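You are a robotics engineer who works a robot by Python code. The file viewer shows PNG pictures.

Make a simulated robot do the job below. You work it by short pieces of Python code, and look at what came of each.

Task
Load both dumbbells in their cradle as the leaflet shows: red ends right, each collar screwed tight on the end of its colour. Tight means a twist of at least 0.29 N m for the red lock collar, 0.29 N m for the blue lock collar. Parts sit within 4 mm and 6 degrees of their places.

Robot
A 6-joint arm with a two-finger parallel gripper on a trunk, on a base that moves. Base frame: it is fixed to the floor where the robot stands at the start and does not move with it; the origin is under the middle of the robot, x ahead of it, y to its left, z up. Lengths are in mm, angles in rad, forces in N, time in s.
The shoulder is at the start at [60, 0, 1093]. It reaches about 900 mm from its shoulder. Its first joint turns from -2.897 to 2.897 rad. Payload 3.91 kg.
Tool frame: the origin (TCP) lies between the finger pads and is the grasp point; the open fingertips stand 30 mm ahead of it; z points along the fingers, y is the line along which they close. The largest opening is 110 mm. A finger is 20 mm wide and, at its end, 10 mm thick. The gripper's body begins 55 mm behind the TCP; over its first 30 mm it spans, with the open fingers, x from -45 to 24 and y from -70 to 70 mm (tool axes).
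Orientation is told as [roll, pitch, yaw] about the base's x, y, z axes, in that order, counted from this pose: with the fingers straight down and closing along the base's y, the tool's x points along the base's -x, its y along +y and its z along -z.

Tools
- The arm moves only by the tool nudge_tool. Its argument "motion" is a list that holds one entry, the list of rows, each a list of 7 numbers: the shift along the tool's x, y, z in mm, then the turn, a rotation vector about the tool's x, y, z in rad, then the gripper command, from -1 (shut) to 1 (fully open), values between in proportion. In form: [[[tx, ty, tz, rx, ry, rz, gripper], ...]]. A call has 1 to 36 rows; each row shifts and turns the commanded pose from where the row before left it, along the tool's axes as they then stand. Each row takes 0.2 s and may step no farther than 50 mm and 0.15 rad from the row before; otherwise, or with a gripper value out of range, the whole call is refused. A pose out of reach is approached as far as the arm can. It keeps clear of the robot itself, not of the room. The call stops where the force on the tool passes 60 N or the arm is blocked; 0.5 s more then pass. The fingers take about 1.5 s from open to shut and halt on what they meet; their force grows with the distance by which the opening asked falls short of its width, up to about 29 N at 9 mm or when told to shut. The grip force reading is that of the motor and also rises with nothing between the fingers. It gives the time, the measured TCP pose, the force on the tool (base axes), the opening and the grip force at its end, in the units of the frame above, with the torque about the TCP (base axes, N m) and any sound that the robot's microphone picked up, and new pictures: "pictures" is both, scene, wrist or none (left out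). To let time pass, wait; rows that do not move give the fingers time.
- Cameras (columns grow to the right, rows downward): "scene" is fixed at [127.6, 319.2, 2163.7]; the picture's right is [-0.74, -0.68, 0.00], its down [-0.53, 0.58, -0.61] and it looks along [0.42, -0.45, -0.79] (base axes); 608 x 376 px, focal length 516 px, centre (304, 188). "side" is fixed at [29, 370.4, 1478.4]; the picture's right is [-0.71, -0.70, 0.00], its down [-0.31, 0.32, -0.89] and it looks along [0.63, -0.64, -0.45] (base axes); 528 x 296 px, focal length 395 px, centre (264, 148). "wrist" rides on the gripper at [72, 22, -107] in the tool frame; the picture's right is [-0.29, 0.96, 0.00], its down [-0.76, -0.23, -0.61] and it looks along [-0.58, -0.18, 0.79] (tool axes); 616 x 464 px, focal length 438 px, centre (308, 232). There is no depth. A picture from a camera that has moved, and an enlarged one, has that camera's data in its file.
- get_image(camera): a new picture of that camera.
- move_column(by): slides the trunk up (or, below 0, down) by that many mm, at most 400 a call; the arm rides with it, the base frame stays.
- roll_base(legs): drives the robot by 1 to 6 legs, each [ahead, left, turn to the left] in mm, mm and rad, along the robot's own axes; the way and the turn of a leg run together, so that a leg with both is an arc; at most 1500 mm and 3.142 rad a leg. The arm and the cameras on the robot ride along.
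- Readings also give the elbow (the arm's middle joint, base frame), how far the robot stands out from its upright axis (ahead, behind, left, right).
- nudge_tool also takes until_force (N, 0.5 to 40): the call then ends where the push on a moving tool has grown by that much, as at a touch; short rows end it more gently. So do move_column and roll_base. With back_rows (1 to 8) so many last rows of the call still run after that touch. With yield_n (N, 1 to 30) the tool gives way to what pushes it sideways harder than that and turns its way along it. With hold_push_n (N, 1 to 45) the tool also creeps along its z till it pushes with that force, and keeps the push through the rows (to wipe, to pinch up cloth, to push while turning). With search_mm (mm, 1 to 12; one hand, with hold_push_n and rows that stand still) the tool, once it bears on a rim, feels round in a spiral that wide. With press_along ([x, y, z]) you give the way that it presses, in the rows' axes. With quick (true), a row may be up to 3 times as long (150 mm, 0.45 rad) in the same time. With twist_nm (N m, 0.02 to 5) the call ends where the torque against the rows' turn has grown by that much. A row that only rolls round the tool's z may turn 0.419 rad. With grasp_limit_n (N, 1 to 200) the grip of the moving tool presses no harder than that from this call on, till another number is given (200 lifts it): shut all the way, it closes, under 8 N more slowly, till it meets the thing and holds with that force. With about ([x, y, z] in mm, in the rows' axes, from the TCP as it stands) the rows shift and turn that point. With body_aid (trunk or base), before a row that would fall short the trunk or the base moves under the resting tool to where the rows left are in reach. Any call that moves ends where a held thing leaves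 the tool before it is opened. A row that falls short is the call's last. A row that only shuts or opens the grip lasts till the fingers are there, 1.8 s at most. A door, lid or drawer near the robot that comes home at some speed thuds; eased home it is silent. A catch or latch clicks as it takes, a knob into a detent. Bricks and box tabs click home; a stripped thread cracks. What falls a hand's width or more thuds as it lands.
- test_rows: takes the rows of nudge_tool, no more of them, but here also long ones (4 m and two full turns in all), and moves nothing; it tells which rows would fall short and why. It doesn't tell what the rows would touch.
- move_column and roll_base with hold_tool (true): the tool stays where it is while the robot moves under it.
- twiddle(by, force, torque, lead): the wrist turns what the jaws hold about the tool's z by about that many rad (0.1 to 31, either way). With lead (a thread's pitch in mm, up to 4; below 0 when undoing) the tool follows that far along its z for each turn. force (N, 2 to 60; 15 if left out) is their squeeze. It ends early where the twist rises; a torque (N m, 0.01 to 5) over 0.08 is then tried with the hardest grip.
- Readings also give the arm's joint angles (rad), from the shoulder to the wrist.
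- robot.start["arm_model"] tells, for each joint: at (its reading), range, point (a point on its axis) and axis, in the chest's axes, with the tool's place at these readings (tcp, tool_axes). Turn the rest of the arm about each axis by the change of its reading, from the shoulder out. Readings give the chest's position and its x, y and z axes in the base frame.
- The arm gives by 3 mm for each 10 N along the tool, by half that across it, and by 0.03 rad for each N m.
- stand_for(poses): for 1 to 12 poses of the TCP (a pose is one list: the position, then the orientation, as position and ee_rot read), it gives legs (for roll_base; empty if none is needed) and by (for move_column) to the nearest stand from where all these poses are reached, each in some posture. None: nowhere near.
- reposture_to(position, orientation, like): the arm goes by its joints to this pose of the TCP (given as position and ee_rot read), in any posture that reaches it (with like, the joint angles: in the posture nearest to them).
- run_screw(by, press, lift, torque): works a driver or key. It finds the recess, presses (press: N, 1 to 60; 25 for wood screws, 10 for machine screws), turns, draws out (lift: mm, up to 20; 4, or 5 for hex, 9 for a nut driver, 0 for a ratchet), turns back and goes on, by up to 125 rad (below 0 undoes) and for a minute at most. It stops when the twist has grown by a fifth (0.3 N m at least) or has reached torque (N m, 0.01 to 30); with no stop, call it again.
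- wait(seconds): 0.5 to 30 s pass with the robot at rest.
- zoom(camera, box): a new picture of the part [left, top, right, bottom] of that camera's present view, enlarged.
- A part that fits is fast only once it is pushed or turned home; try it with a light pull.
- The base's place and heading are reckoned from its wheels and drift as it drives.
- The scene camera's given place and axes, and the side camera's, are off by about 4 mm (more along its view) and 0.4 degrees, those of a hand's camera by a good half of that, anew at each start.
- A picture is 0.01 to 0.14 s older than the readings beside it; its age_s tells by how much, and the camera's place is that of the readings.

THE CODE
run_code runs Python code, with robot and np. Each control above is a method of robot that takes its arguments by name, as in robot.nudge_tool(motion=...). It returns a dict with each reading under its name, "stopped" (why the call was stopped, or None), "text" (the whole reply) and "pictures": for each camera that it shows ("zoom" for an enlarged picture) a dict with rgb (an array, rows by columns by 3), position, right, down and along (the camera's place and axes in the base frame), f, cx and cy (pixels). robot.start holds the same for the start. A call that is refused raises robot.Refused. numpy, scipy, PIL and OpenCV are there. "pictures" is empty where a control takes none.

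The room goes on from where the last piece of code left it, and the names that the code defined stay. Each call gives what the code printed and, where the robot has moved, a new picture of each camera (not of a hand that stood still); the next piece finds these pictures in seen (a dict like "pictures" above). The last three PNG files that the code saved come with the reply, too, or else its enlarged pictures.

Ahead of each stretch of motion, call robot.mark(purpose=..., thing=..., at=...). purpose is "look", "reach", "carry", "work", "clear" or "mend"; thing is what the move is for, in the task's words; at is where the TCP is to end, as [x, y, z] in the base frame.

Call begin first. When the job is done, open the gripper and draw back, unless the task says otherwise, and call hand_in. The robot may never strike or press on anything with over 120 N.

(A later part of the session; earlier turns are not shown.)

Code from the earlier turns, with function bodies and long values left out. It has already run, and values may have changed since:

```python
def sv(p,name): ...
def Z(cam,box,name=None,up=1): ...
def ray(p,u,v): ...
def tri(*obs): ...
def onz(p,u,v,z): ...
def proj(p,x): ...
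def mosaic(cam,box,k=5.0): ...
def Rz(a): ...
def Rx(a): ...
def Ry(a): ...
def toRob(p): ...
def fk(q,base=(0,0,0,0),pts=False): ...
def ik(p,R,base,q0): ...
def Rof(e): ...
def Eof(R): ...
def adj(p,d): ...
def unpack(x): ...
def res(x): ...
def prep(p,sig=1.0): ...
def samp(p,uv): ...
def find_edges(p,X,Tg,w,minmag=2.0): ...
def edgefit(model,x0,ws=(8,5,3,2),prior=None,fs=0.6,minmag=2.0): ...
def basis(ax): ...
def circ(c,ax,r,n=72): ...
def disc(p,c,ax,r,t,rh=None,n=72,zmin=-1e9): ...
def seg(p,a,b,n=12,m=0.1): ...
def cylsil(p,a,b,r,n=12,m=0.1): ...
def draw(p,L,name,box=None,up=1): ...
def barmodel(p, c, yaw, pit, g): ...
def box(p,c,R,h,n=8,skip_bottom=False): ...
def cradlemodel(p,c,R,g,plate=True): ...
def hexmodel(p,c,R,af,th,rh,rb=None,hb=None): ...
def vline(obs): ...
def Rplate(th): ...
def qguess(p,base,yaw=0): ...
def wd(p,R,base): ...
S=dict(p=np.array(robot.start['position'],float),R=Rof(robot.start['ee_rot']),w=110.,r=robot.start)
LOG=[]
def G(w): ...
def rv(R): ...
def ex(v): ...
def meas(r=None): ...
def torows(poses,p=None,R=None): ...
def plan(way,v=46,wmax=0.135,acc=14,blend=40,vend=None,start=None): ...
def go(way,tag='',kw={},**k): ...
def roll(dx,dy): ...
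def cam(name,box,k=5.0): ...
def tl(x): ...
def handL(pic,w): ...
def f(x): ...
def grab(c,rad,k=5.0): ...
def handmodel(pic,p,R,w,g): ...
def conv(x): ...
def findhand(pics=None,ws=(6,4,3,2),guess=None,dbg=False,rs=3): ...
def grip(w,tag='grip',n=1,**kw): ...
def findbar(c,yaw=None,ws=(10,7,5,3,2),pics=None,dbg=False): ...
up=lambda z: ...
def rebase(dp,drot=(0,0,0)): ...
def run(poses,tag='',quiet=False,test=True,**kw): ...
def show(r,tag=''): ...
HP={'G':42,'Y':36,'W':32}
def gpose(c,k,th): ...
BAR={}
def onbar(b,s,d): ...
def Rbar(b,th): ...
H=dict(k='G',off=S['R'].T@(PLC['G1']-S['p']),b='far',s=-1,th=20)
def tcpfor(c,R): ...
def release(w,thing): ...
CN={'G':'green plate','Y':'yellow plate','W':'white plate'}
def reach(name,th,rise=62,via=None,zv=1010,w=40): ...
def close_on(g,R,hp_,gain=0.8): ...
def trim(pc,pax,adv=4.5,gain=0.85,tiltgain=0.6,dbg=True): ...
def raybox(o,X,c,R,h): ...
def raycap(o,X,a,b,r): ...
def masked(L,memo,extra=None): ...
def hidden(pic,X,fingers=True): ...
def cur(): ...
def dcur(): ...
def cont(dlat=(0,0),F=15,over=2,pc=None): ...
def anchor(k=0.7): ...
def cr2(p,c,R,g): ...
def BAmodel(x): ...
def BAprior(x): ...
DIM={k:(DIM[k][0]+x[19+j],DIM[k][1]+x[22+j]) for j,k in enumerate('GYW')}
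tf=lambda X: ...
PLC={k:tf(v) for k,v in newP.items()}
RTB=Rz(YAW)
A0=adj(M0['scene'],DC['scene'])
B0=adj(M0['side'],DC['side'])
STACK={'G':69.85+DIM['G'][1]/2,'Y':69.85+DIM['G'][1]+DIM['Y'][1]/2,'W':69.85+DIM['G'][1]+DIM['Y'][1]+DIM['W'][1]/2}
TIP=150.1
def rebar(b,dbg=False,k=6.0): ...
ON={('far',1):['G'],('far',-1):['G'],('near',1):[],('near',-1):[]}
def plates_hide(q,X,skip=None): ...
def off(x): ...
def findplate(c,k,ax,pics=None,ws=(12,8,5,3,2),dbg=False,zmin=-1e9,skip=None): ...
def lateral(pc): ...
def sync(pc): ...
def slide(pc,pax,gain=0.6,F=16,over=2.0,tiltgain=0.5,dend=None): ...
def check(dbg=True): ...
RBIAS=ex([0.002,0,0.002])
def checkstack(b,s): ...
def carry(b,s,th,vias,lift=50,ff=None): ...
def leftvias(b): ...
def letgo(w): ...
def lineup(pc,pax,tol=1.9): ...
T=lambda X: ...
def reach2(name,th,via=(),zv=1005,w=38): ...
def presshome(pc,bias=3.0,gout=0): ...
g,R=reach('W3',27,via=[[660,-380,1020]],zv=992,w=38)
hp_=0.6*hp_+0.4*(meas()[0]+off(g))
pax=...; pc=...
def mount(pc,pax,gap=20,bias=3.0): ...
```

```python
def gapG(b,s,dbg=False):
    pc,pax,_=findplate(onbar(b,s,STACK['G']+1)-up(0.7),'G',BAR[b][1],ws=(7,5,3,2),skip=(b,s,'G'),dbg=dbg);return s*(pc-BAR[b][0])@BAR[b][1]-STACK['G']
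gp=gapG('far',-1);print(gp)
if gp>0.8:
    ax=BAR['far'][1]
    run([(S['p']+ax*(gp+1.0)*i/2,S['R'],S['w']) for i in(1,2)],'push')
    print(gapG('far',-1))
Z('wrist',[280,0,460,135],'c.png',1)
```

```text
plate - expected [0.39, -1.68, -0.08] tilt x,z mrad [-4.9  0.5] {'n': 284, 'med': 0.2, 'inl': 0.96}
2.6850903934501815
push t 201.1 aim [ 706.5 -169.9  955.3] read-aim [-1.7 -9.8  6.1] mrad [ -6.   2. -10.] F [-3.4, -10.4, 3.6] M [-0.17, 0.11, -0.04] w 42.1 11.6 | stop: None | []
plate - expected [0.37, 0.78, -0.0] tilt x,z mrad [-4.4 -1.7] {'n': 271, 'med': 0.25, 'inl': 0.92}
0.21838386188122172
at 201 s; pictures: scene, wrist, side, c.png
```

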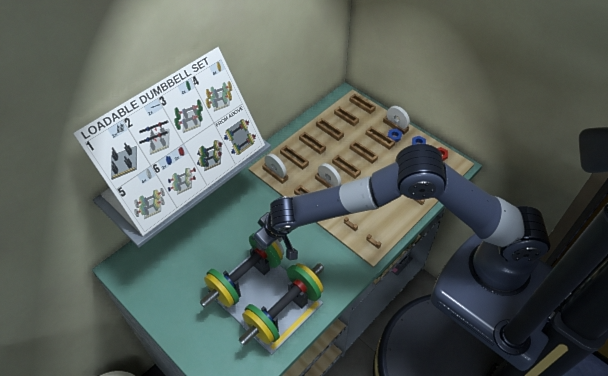

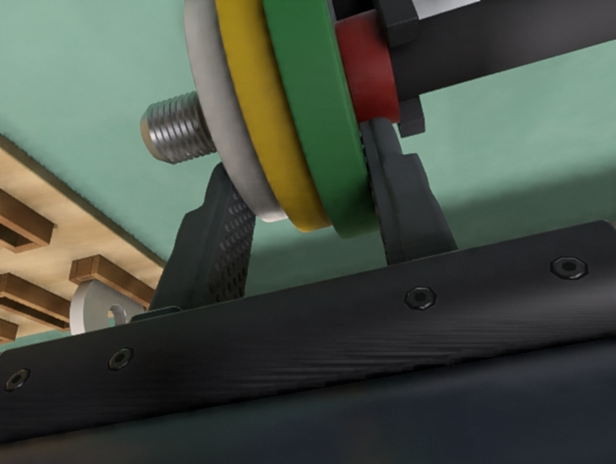

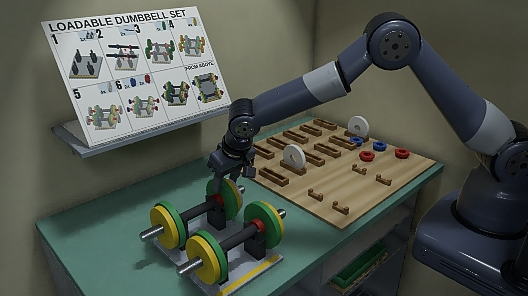

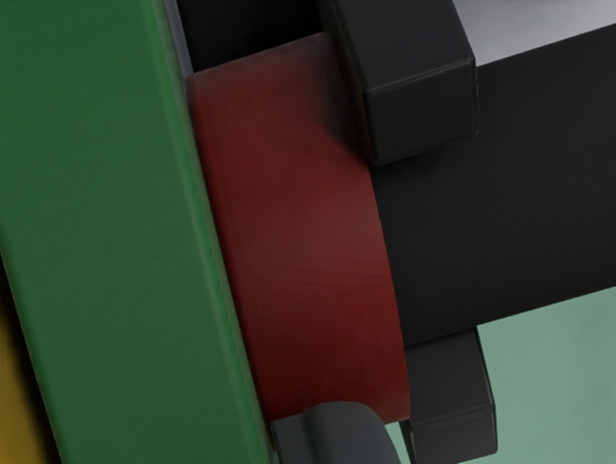

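```python
def letgo(w):
    robot.mark(purpose='clear',thing=CN[H['k']],at=(S['p']+up(50)).tolist())
    run([(S['p'],S['R'],w)],'open',test=False);print('anchor',anchor(0.8));ON[(H['b'],H['s'])].append(H['k'])
letgo(60)
g,R=reach('W4',18,via=[[735,-380,1020]],zv=992,w=38)
hp_,hR=findhand(dbg=True);print('by reading',meas()[0]+off(g)-g)
rebar('far');checkstack('far',-1);checkstack('far',1)
hp_=0.6*hp_+0.4*(meas()[0]+off(g))
assert np.linalg.norm(hp_-g)<7
close_on(g,R,hp_)
pc,pax,pics=carry('near',-1,22,[[660,-660,950,90],[*(onbar('near',-1,255)+[12,0,25]),50],[*onbar('near',-1,195),20]],lift=62,ff=[0,-1.5,0])
```

```text
open t 202.6 aim [ 706.5 -169.9  955.3] read-aim [ -1.4 -11.5   5.5] mrad [-6. -2. -9.] F [0.4, 0.8, -0.2] M [0.03, -0.02, 0.0] w 59.7 0.0 | stop: None | []
anchor [ -0.  -10.2   1.8]
to W4 t 207.4 aim [ 751.8 -868.6  921.1] read-aim [-4.4  2.6  1.4] mrad [-4. -5. -8.] F [0.8, -0.3, 0.1] M [0.03, -0.02, 0.03] w 37.5 0.0 | stop: None | []
hand - aim [0.47, 4.45, -2.6] mrad [-0.3 -2.5 -2.7] {'n': 151, 'med': 0.34, 'inl': 0.83}
by reading [-0.4  3.9 -2.3]
bar far [-0.32, 0.64, 5.59] {'n': 190, 'med': 0.12, 'inl': 0.98}
plate - expected [0.22, -0.3, -0.13] tilt x,z mrad [-0.8  0.1] {'n': 398, 'med': 0.15, 'inl': 0.96}
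   far -1 G d 0.3
plate - expected [-0.09, -0.02, 0.09] tilt x,z mrad [ 3.8 -0.7] {'n': 116, 'med': 0.11, 'inl': 1.0}
   far -1 Y d 0.02
plate - expected [0.06, -0.43, -0.05] tilt x,z mrad [-0.6 -1.6] {'n': 123, 'med': 0.1, 'inl': 1.0}
   far -1 W d 0.43
plate - expected [0.37, 0.82, -0.15] tilt x,z mrad [-1.  -0.4] {'n': 258, 'med': 0.14, 'inl': 0.99}
   far 1 G d 0.82
plate - expected [0.18, 0.92, -0.31] tilt x,z mrad [1.3 0.3] {'n': 327, 'med': 0.18, 'inl': 0.95}
   far 1 Y d 0.92
close t 208.5 aim [ 751.8 -868.6  921.1] read-aim [-4.4 -1.5  3.9] mrad [-3. -2. -3.] F [-0.3, -1.8, 0.2] M [-0.14, 0.03, 0.01] w 12.8 28.4 | stop: None | []
carry t 212.7 aim [ 552.2 -250.   948.3] read-aim [-0.1 -1.   6. ] mrad [ 1.  5. -6.] F [0.5, 0.0, -4.7] M [-0.01, 0.04, 0.0] w 12.8 28.9 | stop: None | []
plate - expected [1.24, -1.44, 0.75] tilt x,z mrad [-1.3 -1.6] {'n': 308, 'med': 0.22, 'inl': 0.93}
at 213 s; pictures: scene, wrist, side, a.png, b.png
```

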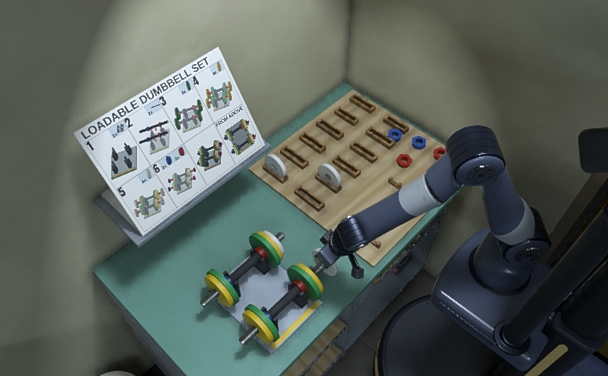

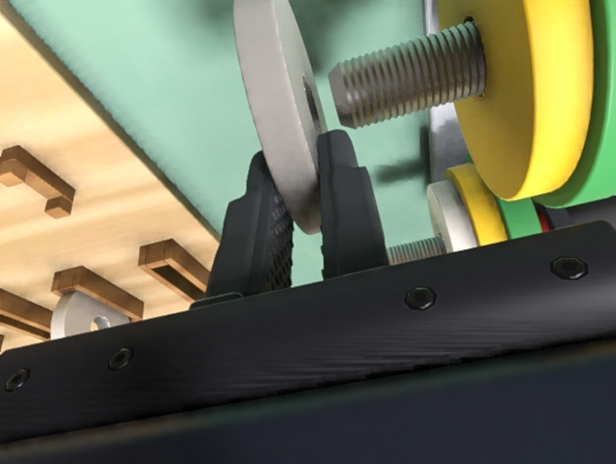

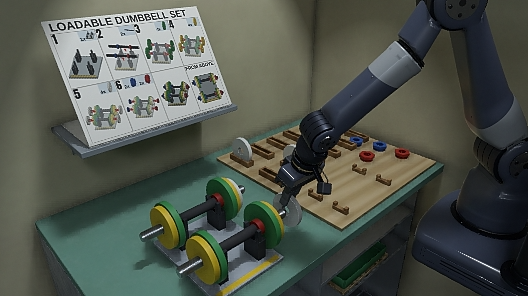

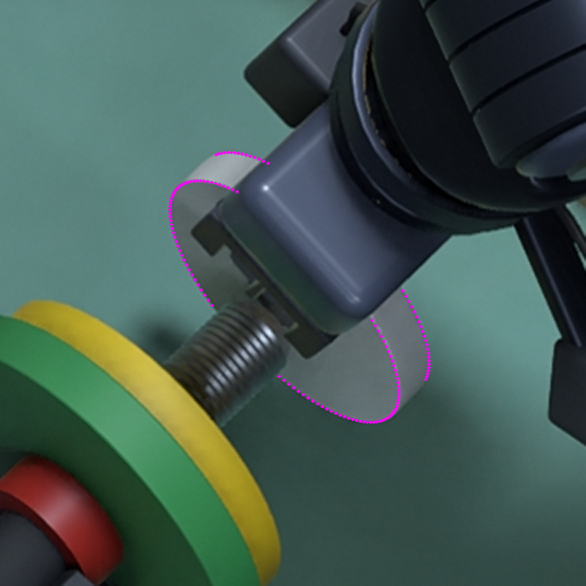

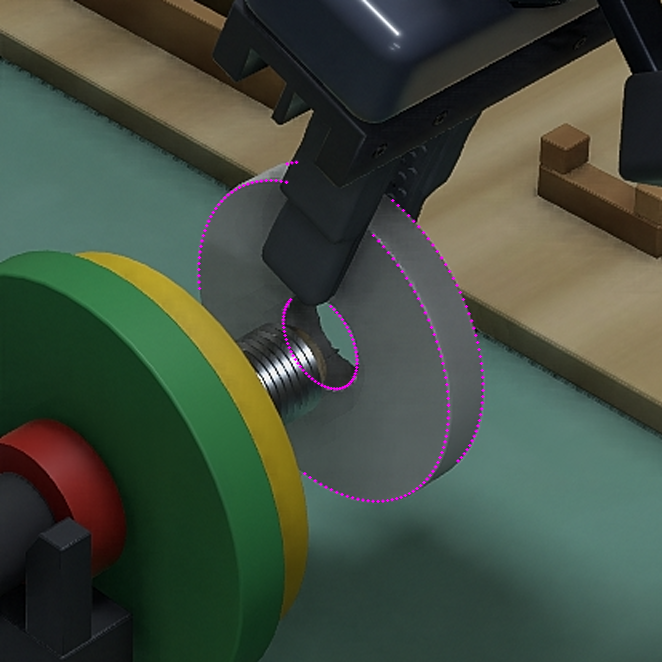

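```python
r=mount(pc,pax,gap=21,bias=6)
def finish():
    gp=gapG(H['b'],H['s']);print('gap',gp)
    if gp>1.5:
        ax=-H['s']*BAR[H['b']][1]
        run([(S['p']+ax*(gp+1.0)*i/2,S['R'],S['w']) for i in(1,2)],'push');print(gapG(H['b'],H['s']))
finish()
```

```text
slide t 215.0 aim [ 553.3 -210.9  948.3] read-aim [-0.7 -0.1  3.9] mrad [ 0.  5. -6.] F [-0.8, 0.2, -5.9] M [-0.01, 0.09, 0.02] w 12.8 28.3 | stop: None | []
open t 216.1 aim [ 553.3 -210.9  948.3] read-aim [-1.4  1.5  5.2] mrad [-2. -3. -5.] F [-0.4, -0.8, -0.2] M [-0.01, -0.04, 0.0] w 18.2 0.3 | stop: None | []
step over t 218.7 aim [ 555.9 -186.2  955.3] read-aim [-2.1  1.1  4.6] mrad [-2. -9. -8.] F [0.9, 0.0, -0.4] M [0.01, -0.02, 0.0] w 74.5 0.1 | stop: None | []
press t 220.6 aim [ 556.3 -169.7  955.3] read-aim [-2.7 -7.2  4.4] mrad [-14.  -3.  -7.] F [-1.2, -17.7, 2.4] M [-0.23, 0.01, -0.09] w 42.1 11.8 | stop: None | []
stack should be 41.5
plate - expected [0.01, 0.59, -0.02] tilt x,z mrad [-12.4  -1.4] {'n': 260, 'med': 0.21, 'inl': 0.92}
gap 0.4057973106739041
at 221 s; pictures: scene, wrist, side, 840_zoom.png, 842_zoom.png, 843_zoom.png
```

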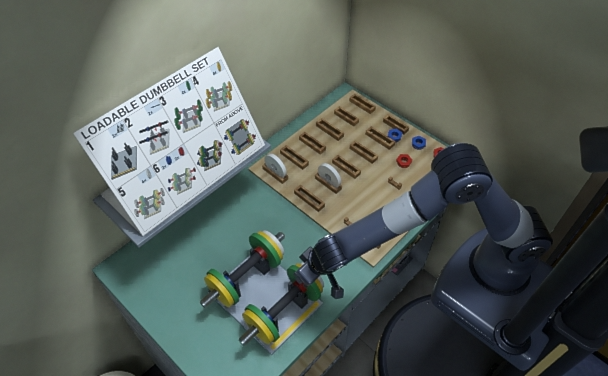

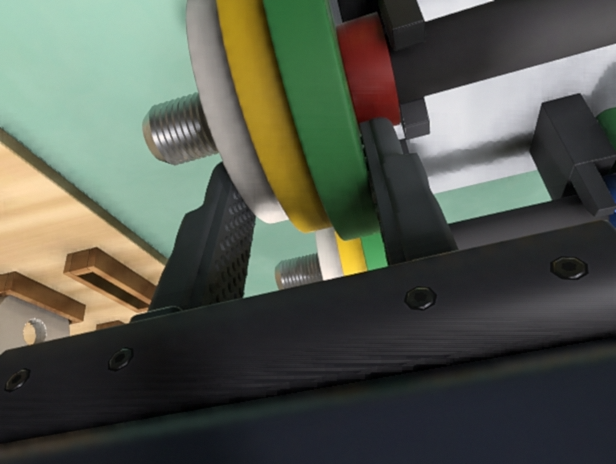

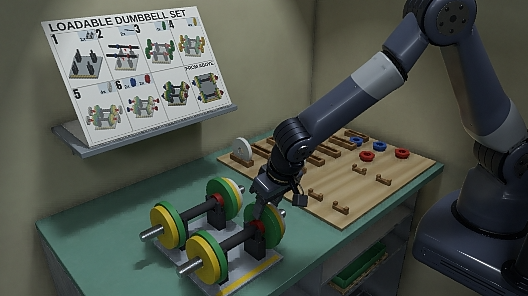

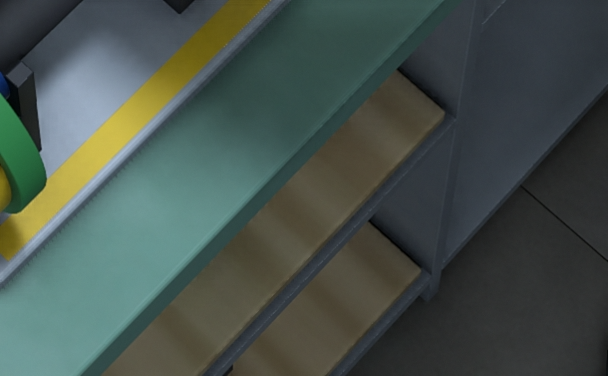

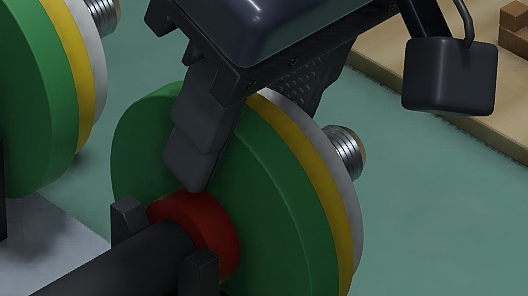

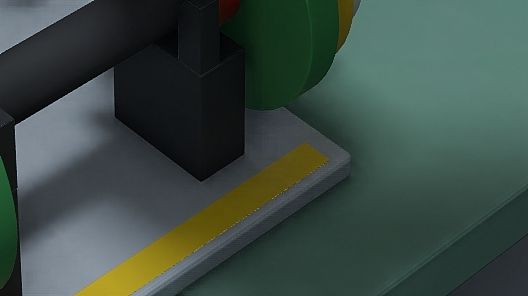

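```python
letgo(60)
g,R=gpose(PLC['W2'],'W',25)
go([dict(p=S['p']+up(62),v=30,b=22),dict(p=[700,-380,1020],R=Rplate(24),w=38)],'rise')
robot.mark(purpose='reach',thing='white plate',at=g.tolist())
def roll(dx,dy):
    x,y,h=S['r']['robot x, y, heading'];d=Rz(-h)@[dx,dy,0];p0,R0=meas();c0=np.array(S['r']['chest axes'])
    r=robot.roll_base(legs=[[float(d[0]),float(d[1]),0]]);p1,R1=meas(r);c1=np.array(r['chest axes'])
    dy_=np.arctan2(c1[0,1],c1[0,0])-np.arctan2(c0[0,1],c0[0,0])
    S['p']=S['p']+p1-p0;S['R']=Rz(dy_)@S['R'];S['r']=r;LOG.append(('roll',r['text']));show(r,'roll');print(r['robot x, y, heading'],r['stands out'],'turned',round(dy_,4));return r
r=roll(3,110)
hp_,hR=findhand(ws=(10,7,4,3,2),dbg=True);print('hand - reading',hp_-meas()[0],off(hp_))
rebar('near');checkstack('near',-1);checkstack('near',1)
```

```text
open t 222.8 aim [ 556.3 -169.7  955.3] read-aim [-3.2 -7.3  4.1] mrad [-5.  1. -9.] F [0.5, 0.7, 0.6] M [-0.01, 0.02, 0.03] w 60.0 0.1 | stop: None | []
anchor [-1.9 -6.   0.4]
rise t 225.2 aim [ 700. -380. 1020.] read-aim [-2.7  7.3  5.6] mrad [-6. -1. -5.] F [-1.3, -0.8, 0.2] M [0.0, -0.01, 0.04] w 38.0 0.1 | stop: None | []
roll t 226.7 aim [ 702.3 -265.  1018.4] read-aim [-2.7  7.3  5.6] mrad [-5. -3. -6.] F [-0.2, 0.0, 0.0] M [-0.01, 0.02, -0.02] w 38.0 0.1 | stop: None | []
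[145.0, -429.9, -0.004] [575.0, 300.0, 297.0, 296.0] turned 0.0023
hand - aim [-1.2, 7.02, 2.29] mrad [-2.7 -1.  -0.2] {'n': 160, 'med': 0.3, 'inl': 0.88}
hand - reading [ 1.5 -0.3 -3.3] [ 1.6  1.3 -3.7]
bar near [-0.38, -0.92, 3.26] {'n': 186, 'med': 0.13, 'inl': 0.96}
plate - expected [0.09, -0.4, -0.17] tilt x,z mrad [-1.  -0.8] {'n': 386, 'med': 0.15, 'inl': 0.96}
   near -1 G d 0.4
plate - expected [-0.24, -0.43, -0.08] tilt x,z mrad [-2.8 -3. ] {'n': 114, 'med': 0.17, 'inl': 1.0}
   near -1 Y d 0.43
plate - expected [0.18, -0.72, -0.38] tilt x,z mrad [-1.9 -3.7] {'n': 116, 'med': 0.06, 'inl': 0.98}
   near -1 W d 0.72
plate - expected [0.25, 0.33, -0.22] tilt x,z mrad [-0.9 -1.1] {'n': 272, 'med': 0.15, 'inl': 0.98}
   near 1 G d 0.33
plate - expected [0.15, 0.46, -0.37] tilt x,z mrad [0.7 0.7] {'n': 329, 'med': 0.16, 'inl': 0.93}
   near 1 Y d 0.45
at 227 s; pictures: scene, wrist, side, a.png, b.png
```

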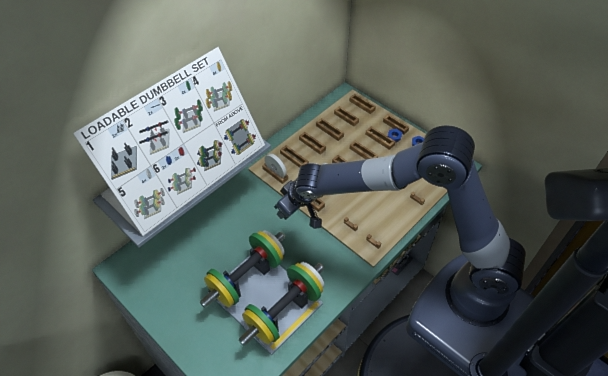

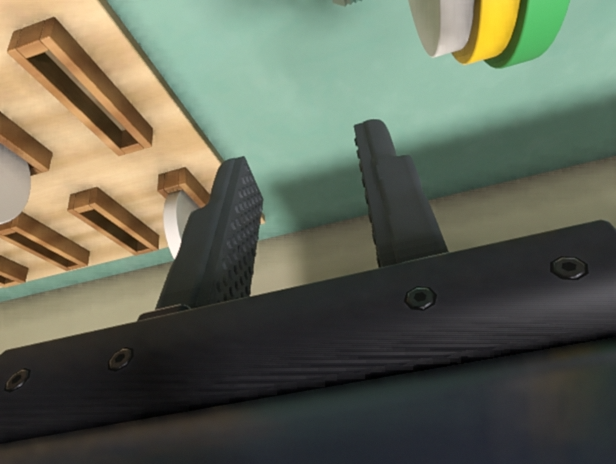

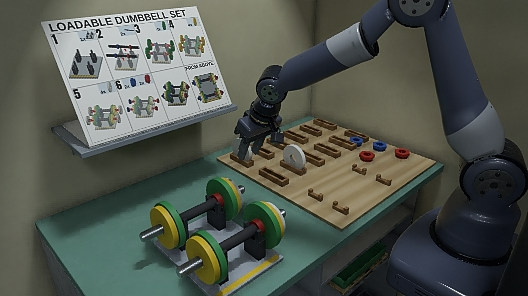

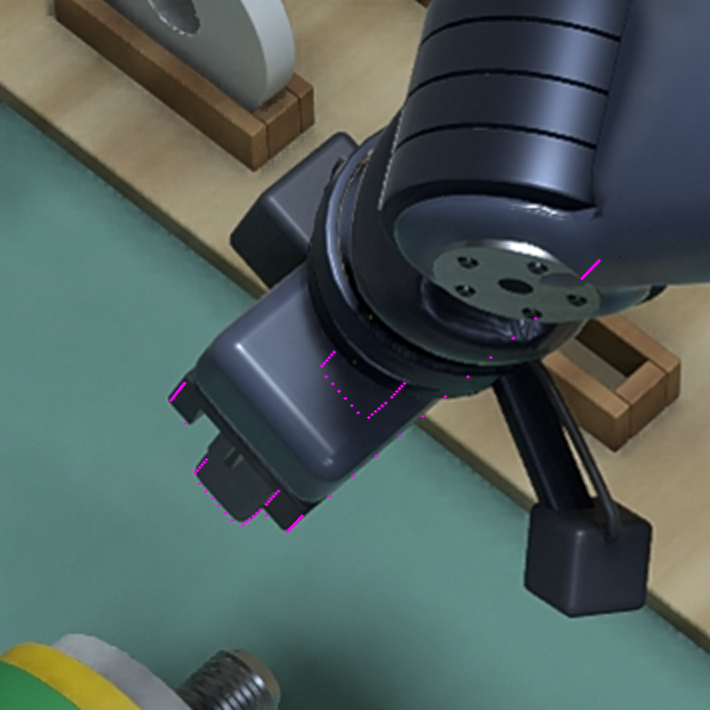

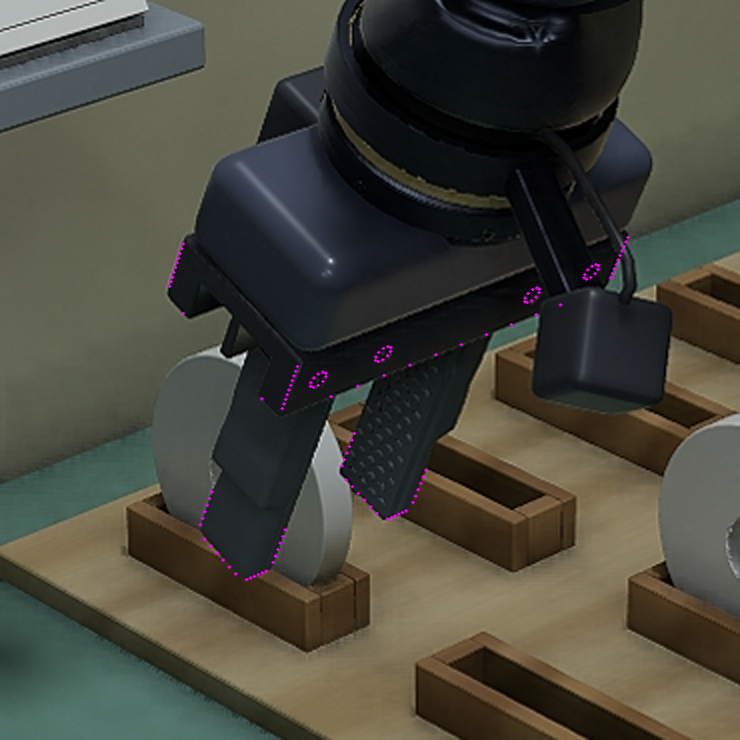

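```python
rebase(hp_-S['p'])
def letgo(w):
    robot.mark(purpose='clear',thing=CN[H['k']],at=(S['p']+up(50)).tolist())
    run([(S['p'],S['R'],w)],'open',test=False);ON[(H['b'],H['s'])].append(H['k'])
T=lambda X:RTB.T@(X-PLC['W2'])
for a,b in[((405,374),(488,77)),((403,391),(487,99)),((375,376),(459,70))]:
    x,e=tri((A0,*a),(B0,*b));print(x,e,T(x))
```

```text
[ 868.1 -361.8 1063.9] [0.0, 0.0] [-55.8  59.7 192. ]
[ 868.8 -360.4 1050.1] [0.5, 0.5] [-55.2  61.1 178.3]
[ 875.  -345.2 1070.7] [0.2, 0.2] [-49.4  76.5 198.9]
at 227 s; pictures: none, as the robot has not moved
```

```python
g,R=gpose(PLC['W2'],'W',25)
go([dict(p=g+[-95,1,62],R=R,b=45),dict(p=g+[-25,0.5,8],b=18,v=28),dict(p=g,v=16)],'to W2');H.clear();H.update(k='W',name='W2',th=25)
hp_,hR=findhand(dbg=True);print('by reading',meas()[0]+off(g)-g)
hp_=0.6*hp_+0.4*(meas()[0]+off(g))
assert np.linalg.norm(hp_-g)<6
close_on(g,R,hp_)
def carry(b,s,th,vias,lift=50,ff=None,lb=None):
    k=H['k'];t_=DIM[k][1];H.update(b=b,s=s,th=th,dend=STACK[k]);R=RBIAS@Rbar(b,th);d=TIP+7+t_/2
    ff=np.array(ff if ff is not None else ([0.5,0,2.6] if s>0 else [0,0,0.8]),float)
    robot.mark(purpose='carry',thing=CN[k],at=tcpfor(onbar(b,s,H['dend']),R).tolist())
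    way=[dict(p=S['p']+up(lift),v=24 if lift<70 else 34,b=lb or min(lift-30,45))]+[dict(p=tcpfor(v[:3]+ff,R),R=R,b=v[3] if len(v)>3 else 60) for v in vias]
    way+=[dict(p=tcpfor(onbar(b,s,d)+ff,R),R=R,v=20)]
    go(way,'carry')
    return findplate(onbar(b,s,d),k,BAR[b][1],dbg=True)
def leftvias(b): return [[*onbar(b,-1,130)[:2],1018,60],[*onbar(b,1,115)[:2],1018,40],[*(onbar(b,1,175)+up(80)),30],[*onbar(b,1,175)+up(12),10]]
pc,pax,pics=carry('far',1,24,[[835,-422,925,40],[750,-370,985,60]]+leftvias('far'),lift=28,lb=8,ff=[0,0,2.5])
```

```text
to W2 t 230.1 aim [ 916.1 -422.7  920.4] read-aim [-0.4 -3.2  6.6] mrad [-3.  3. -3.] F [0.2, -0.1, -0.2] M [-0.01, 0.02, 0.01] w 38.0 0.0 | stop: None | []
hand - aim [3.5, -0.64, -3.22] mrad [-0.1  2.8  9.6] {'n': 134, 'med': 0.43, 'inl': 0.83}
by reading [ 1.9 -1.9  2.9]
close t 231.9 aim [ 916.1 -422.7  920.4] read-aim [-5.1 -0.7  6.3] mrad [-0. -1. -5.] F [-0.5, 3.7, 0.3] M [0.09, 0.03, -0.06] w 12.7 28.9 | stop: None | []
carry t 237.1 aim [711.4  76.5 950.6] read-aim [-0.1 -3.3  4.7] mrad [-6. -2. -3.] F [0.7, -0.1, -4.9] M [-0.03, 0.05, -0.02] w 12.7 29.1 | stop: None | []
plate - expected [2.12, -3.43, 0.57] tilt x,z mrad [-1.5  0.7] {'n': 249, 'med': 0.19, 'inl': 0.94}
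at 237 s; pictures: scene, wrist, side, a.png, b.png
```

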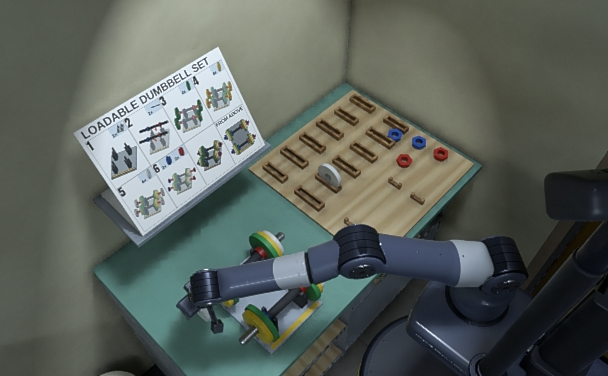

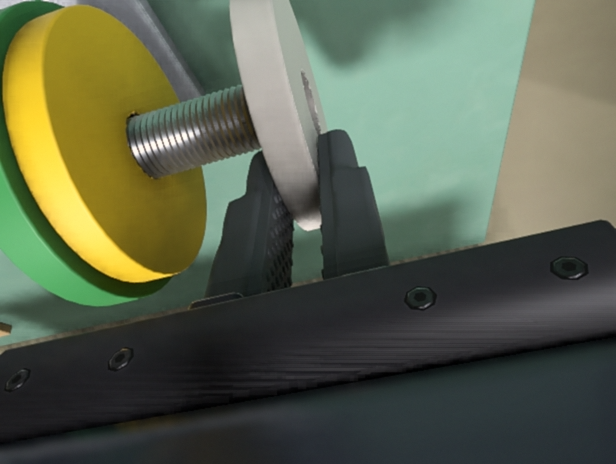

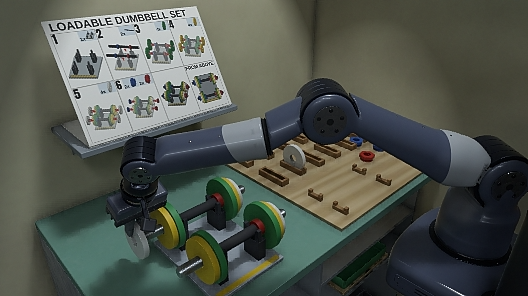

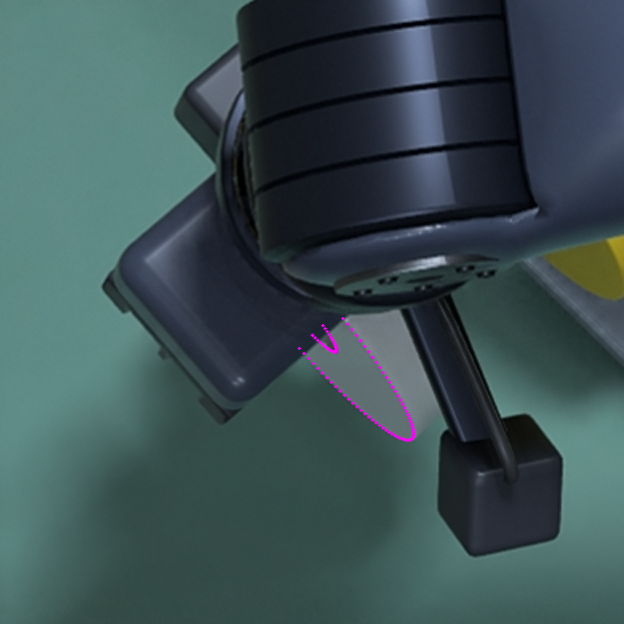

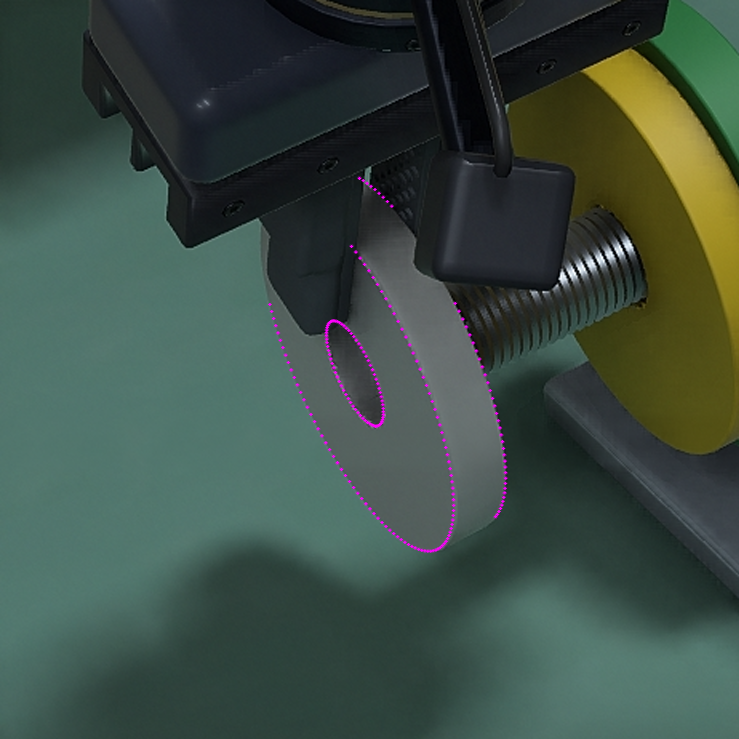

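```python
r=mount(pc,pax,gap=21,bias=4.5)
finish();Z('wrist',[130,30,310,165],'c.png',1)
```

```text
slide t 239.1 aim [711.3  38.7 948.2] read-aim [-3.3  2.4  5.4] mrad [-5. -4. -2.] F [-0.4, -0.2, -5.3] M [-0.02, 0.04, 0.0] w 12.7 29.0 | stop: None | []
plate - expected [-0.23, 1.27, 0.61] tilt x,z mrad [-1.8  0.7] {'n': 260, 'med': 0.18, 'inl': 0.97}
d 127.15 goal 104.88
open t 239.9 aim [710.5  39.5 948.7] read-aim [-4.3  1.7  4.8] mrad [-5. -5. -3.] F [-0.5, -0.9, -0.2] M [-0.03, 0.01, -0.03] w 17.7 0.0 | stop: None | []
step over t 242.5 aim [709.6  14.4 955.1] read-aim [-1.1  0.6  4. ] mrad [-5.  3. -3.] F [-0.1, -0.3, -0.3] M [0.02, 0.0, 0.02] w 75.4 0.1 | stop: None | []
press t 244.4 aim [709.3  -1.  955.1] read-aim [-2.2  6.6  4.5] mrad [ 3. -1. -3.] F [-2.3, 11.9, 0.4] M [0.07, 0.02, -0.06] w 41.9 11.7 | stop: None | []
stack should be 41.5
plate - expected [0.6, -0.75, -0.43] tilt x,z mrad [-0.6 -1.3] {'n': 141, 'med': 0.16, 'inl': 0.98}
gap 0.24968165722134472
at 244 s; pictures: scene, wrist, side, a.png, b.png, c.png
```

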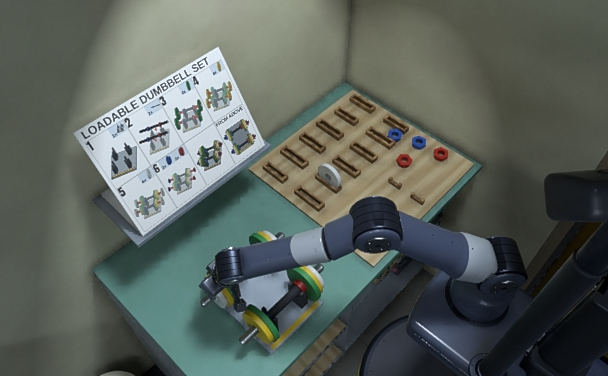

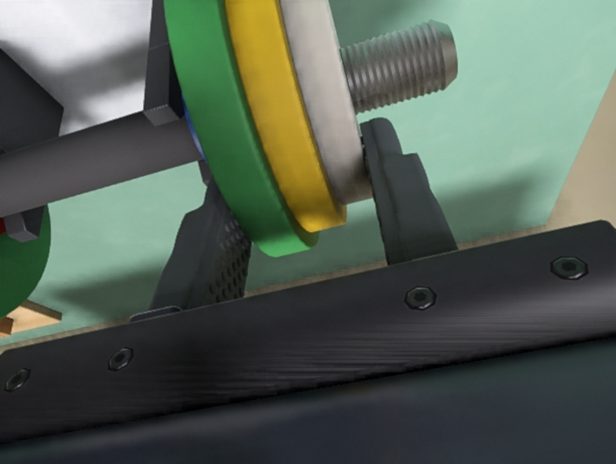

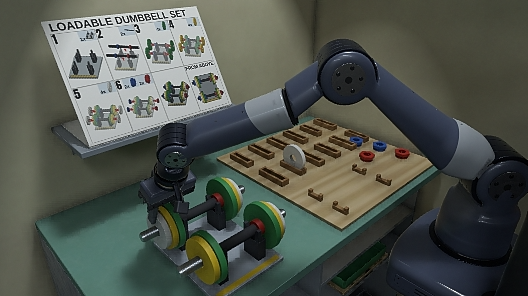

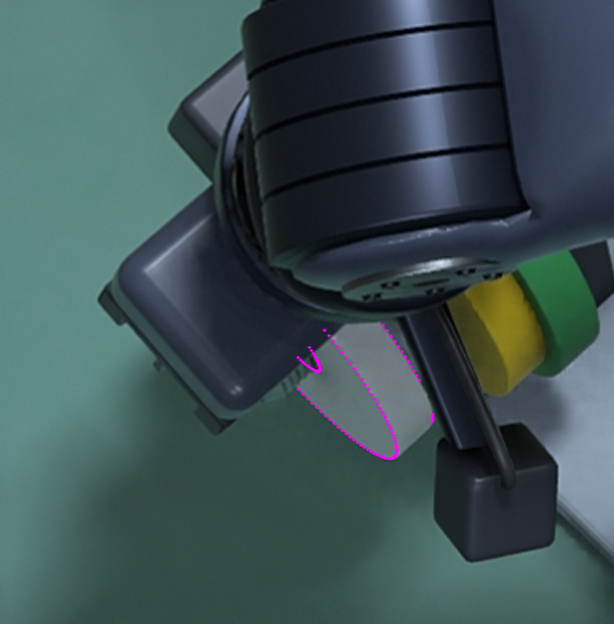

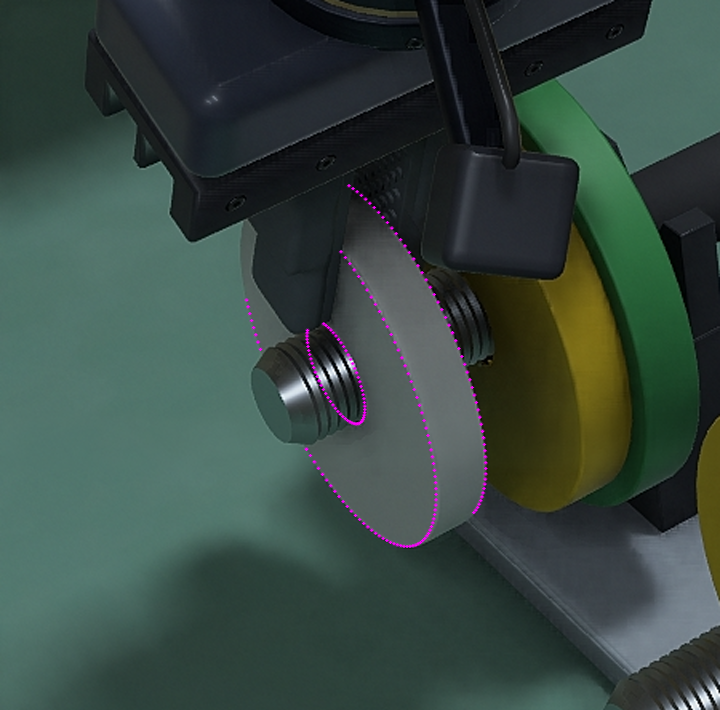

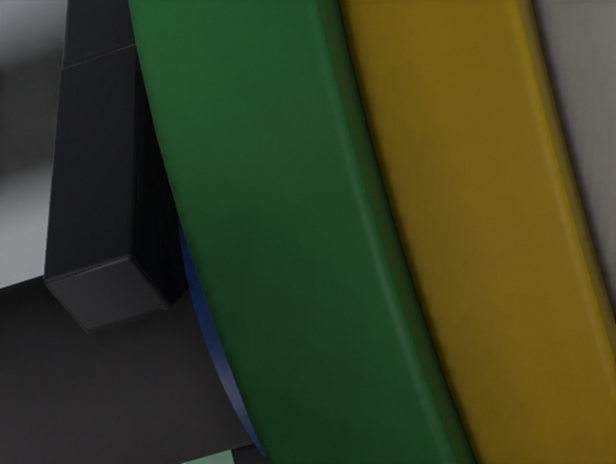

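```python
letgo(60)
g,R=reach('W1',16,via=[[730,-210,1025]],zv=990,w=38)
hp_,hR=findhand(dbg=True);print('by reading',meas()[0]+off(g)-g)
rebar('far');checkstack('far',1)
hp_=0.6*hp_+0.4*(meas()[0]+off(g))
assert np.linalg.norm(hp_-g)<6
close_on(g,R,hp_)
pc,pax,pics=carry('near',1,20,[[660,-400,985,70]]+leftvias('near'),lift=60,lb=28,ff=[0,0,2.0])
```

```text
open t 246.2 aim [709.3  -1.  955.1] read-aim [-2.5  6.4  4.5] mrad [ 1. -4. -4.] F [-0.4, 0.1, 0.0] M [0.0, 0.0, 0.0] w 60.3 0.0 | stop: None | []
to W1 t 250.3 aim [ 761.3 -508.9  921.2] read-aim [-5.4  3.9  7.9] mrad [-7. -7. -2.] F [0.5, 0.9, -0.9] M [0.01, 0.02, -0.02] w 38.8 0.0 | stop: None | []
hand - aim [-2.57, 4.46, 2.88] mrad [-2.7 -3.1  3.2] {'n': 160, 'med': 0.2, 'inl': 0.89}
by reading [-2.8  5.2  4.2]
bar far [-0.28, 0.6, 5.21] {'n': 174, 'med': 0.12, 'inl': 0.97}
plate - expected [0.37, 0.32, -0.17] tilt x,z mrad [-1.2  0.2] {'n': 268, 'med': 0.16, 'inl': 0.98}
   far 1 G d 0.32
plate - expected [0.06, 0.46, -0.29] tilt x,z mrad [0.9 0.6] {'n': 162, 'med': 0.1, 'inl': 0.99}
   far 1 Y d 0.46
plate - expected [0.15, 0.55, -0.35] tilt x,z mrad [1.1 1.2] {'n': 344, 'med': 0.17, 'inl': 0.93}
   far 1 W d 0.55
Traceback (most recent call last):
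  File "code68", line 6, in <module>
    assert np.linalg.norm(hp_-g)<6
           ^^^^^^^^^^^^^^^^^^^^^^^
AssertionError
at 250 s; pictures: scene, wrist, side, a.png, b.png
```

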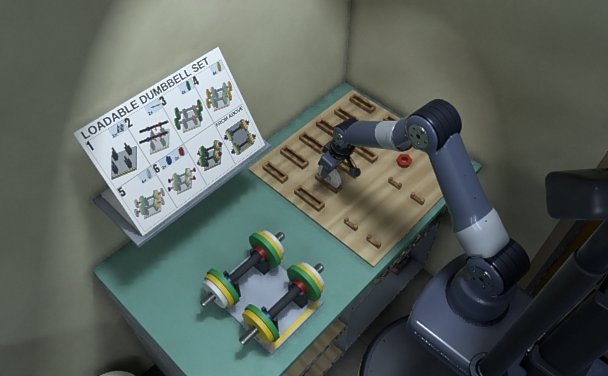

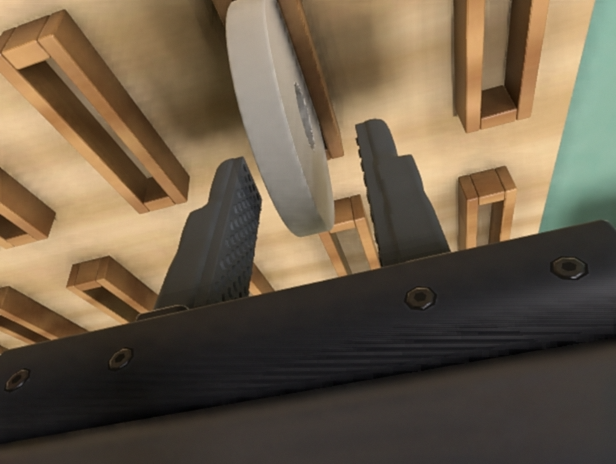

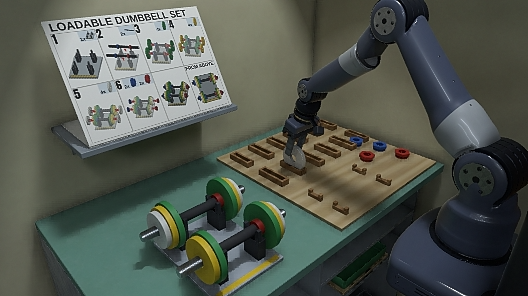

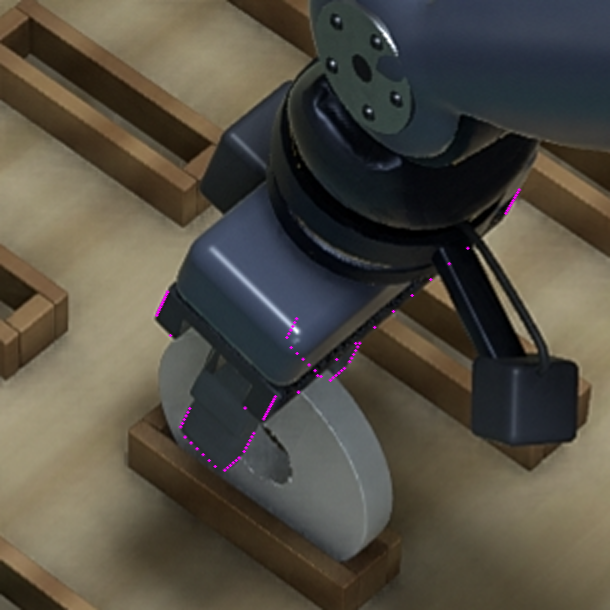

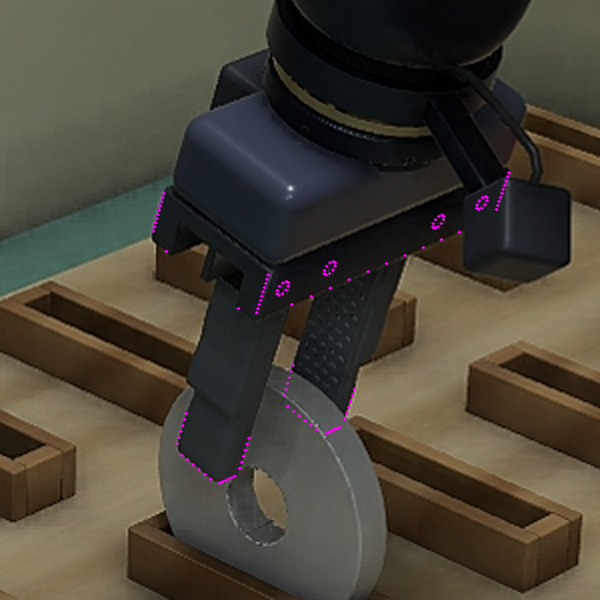

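```python
close_on(g,R,hp_,gain=0.85)
pc,pax,pics=carry('near',1,20,[[660,-400,985,70]]+leftvias('near'),lift=60,lb=28,ff=[0,1,2.0])
```

```text
close t 252.8 aim [ 761.3 -508.9  921.2] read-aim [-4.4 -0.8  3.2] mrad [ 8. -3. -5.] F [1.1, 3.0, 1.0] M [0.23, 0.02, 0.04] w 12.8 29.6 | stop: None | []
carry t 258.3 aim [559.6  79.6 950.5] read-aim [ 0.1 -2.7  1. ] mrad [-2.  2. -7.] F [0.1, 0.7, -5.4] M [0.02, 0.03, 0.01] w 12.8 28.5 | stop: None | []
plate - expected [0.78, -3.56, -0.67] tilt x,z mrad [ 1.3 -1.9] {'n': 225, 'med': 0.17, 'inl': 0.97}
at 258 s; pictures: scene, wrist, side, a.png, b.png
```

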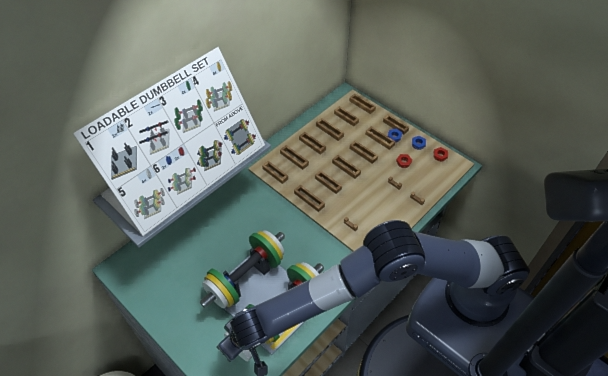

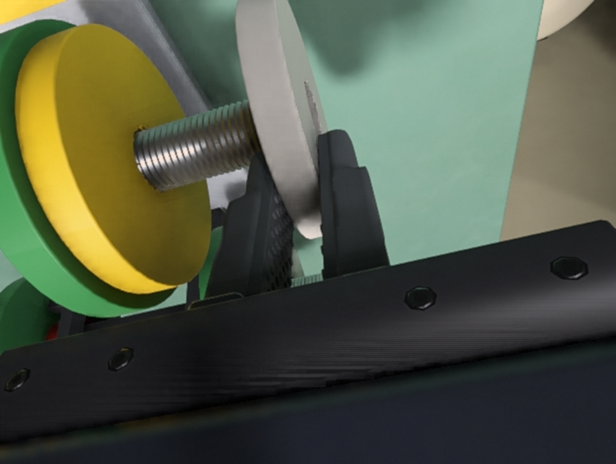

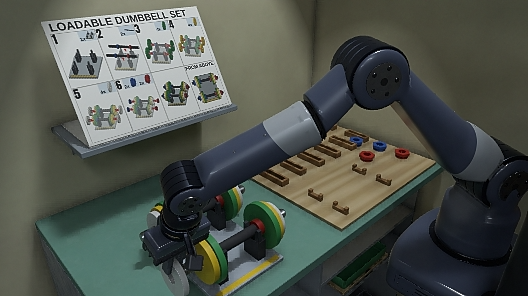

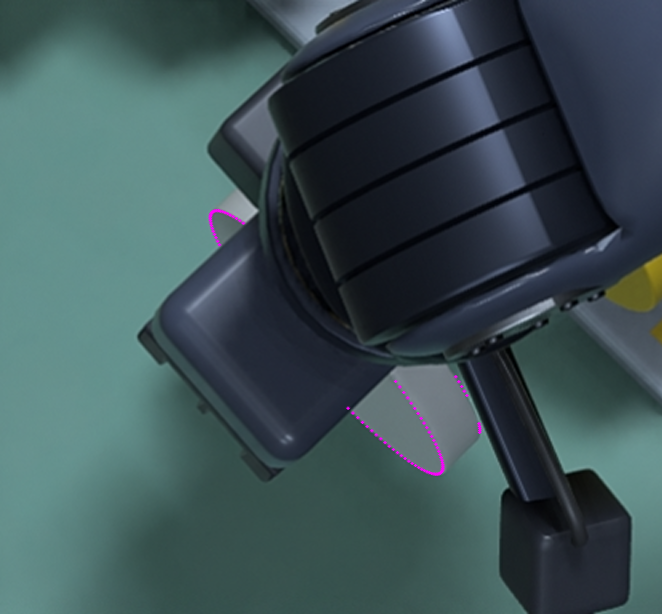

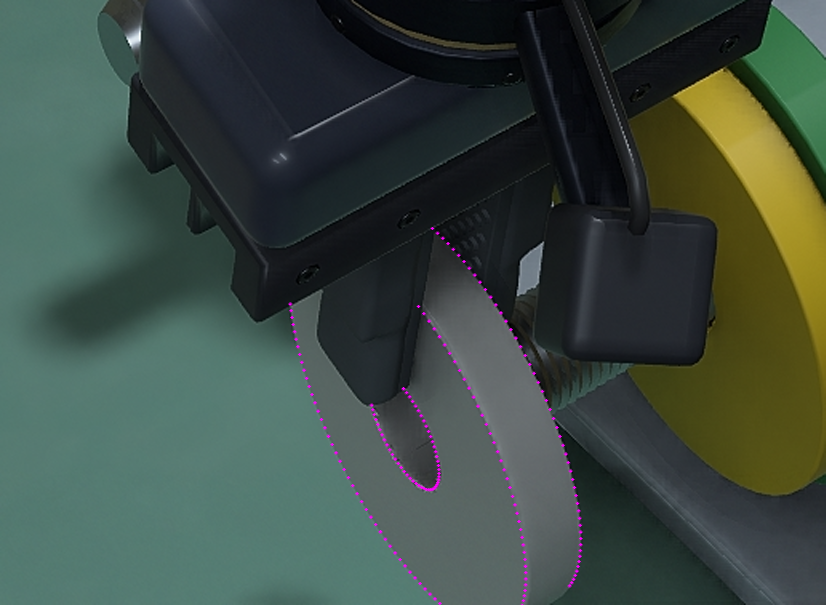

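```python
r=mount(pc,pax,gap=20.5,bias=4.0)
finish();sv(seen['wrist'],'c.png')
```

```text
slide t 260.3 aim [559.   40.5 948.1] read-aim [-0.6  3.7  3.3] mrad [-2. -1. -8.] F [1.3, -0.1, -5.0] M [-0.01, 0.0, 0.04] w 12.8 29.0 | stop: None | []
plate - expected [0.07, 2.4, -1.18] tilt x,z mrad [ 0.7 -2. ] {'n': 247, 'med': 0.17, 'inl': 0.95}
d 127.79 goal 104.88
open t 261.1 aim [558.9  41.3 947.3] read-aim [-2.4  2.5  4.9] mrad [-1. -3. -6.] F [-0.6, 0.6, 0.1] M [0.0, -0.02, -0.03] w 17.7 0.0 | stop: None | []
step over t 263.7 aim [560.7  16.2 955.5] read-aim [-1.   2.4  2.7] mrad [-2. -5. -5.] F [0.0, 1.0, 0.0] M [0.0, 0.01, 0.01] w 74.1 0.1 | stop: None | []
press t 265.6 aim [560.4   1.6 955.5] read-aim [-1.6  6.   6.5] mrad [ 1. -5. -4.] F [0.9, 7.9, -2.2] M [0.08, -0.05, -0.03] w 41.8 11.3 | stop: None | []
stack should be 41.5
plate - expected [0.25, -0.66, -0.1] tilt x,z mrad [-1.3 -1.3] {'n': 144, 'med': 0.25, 'inl': 0.95}
gap 0.3372776920919165
at 266 s; pictures: scene, wrist, side, a.png, b.png, c.png
```

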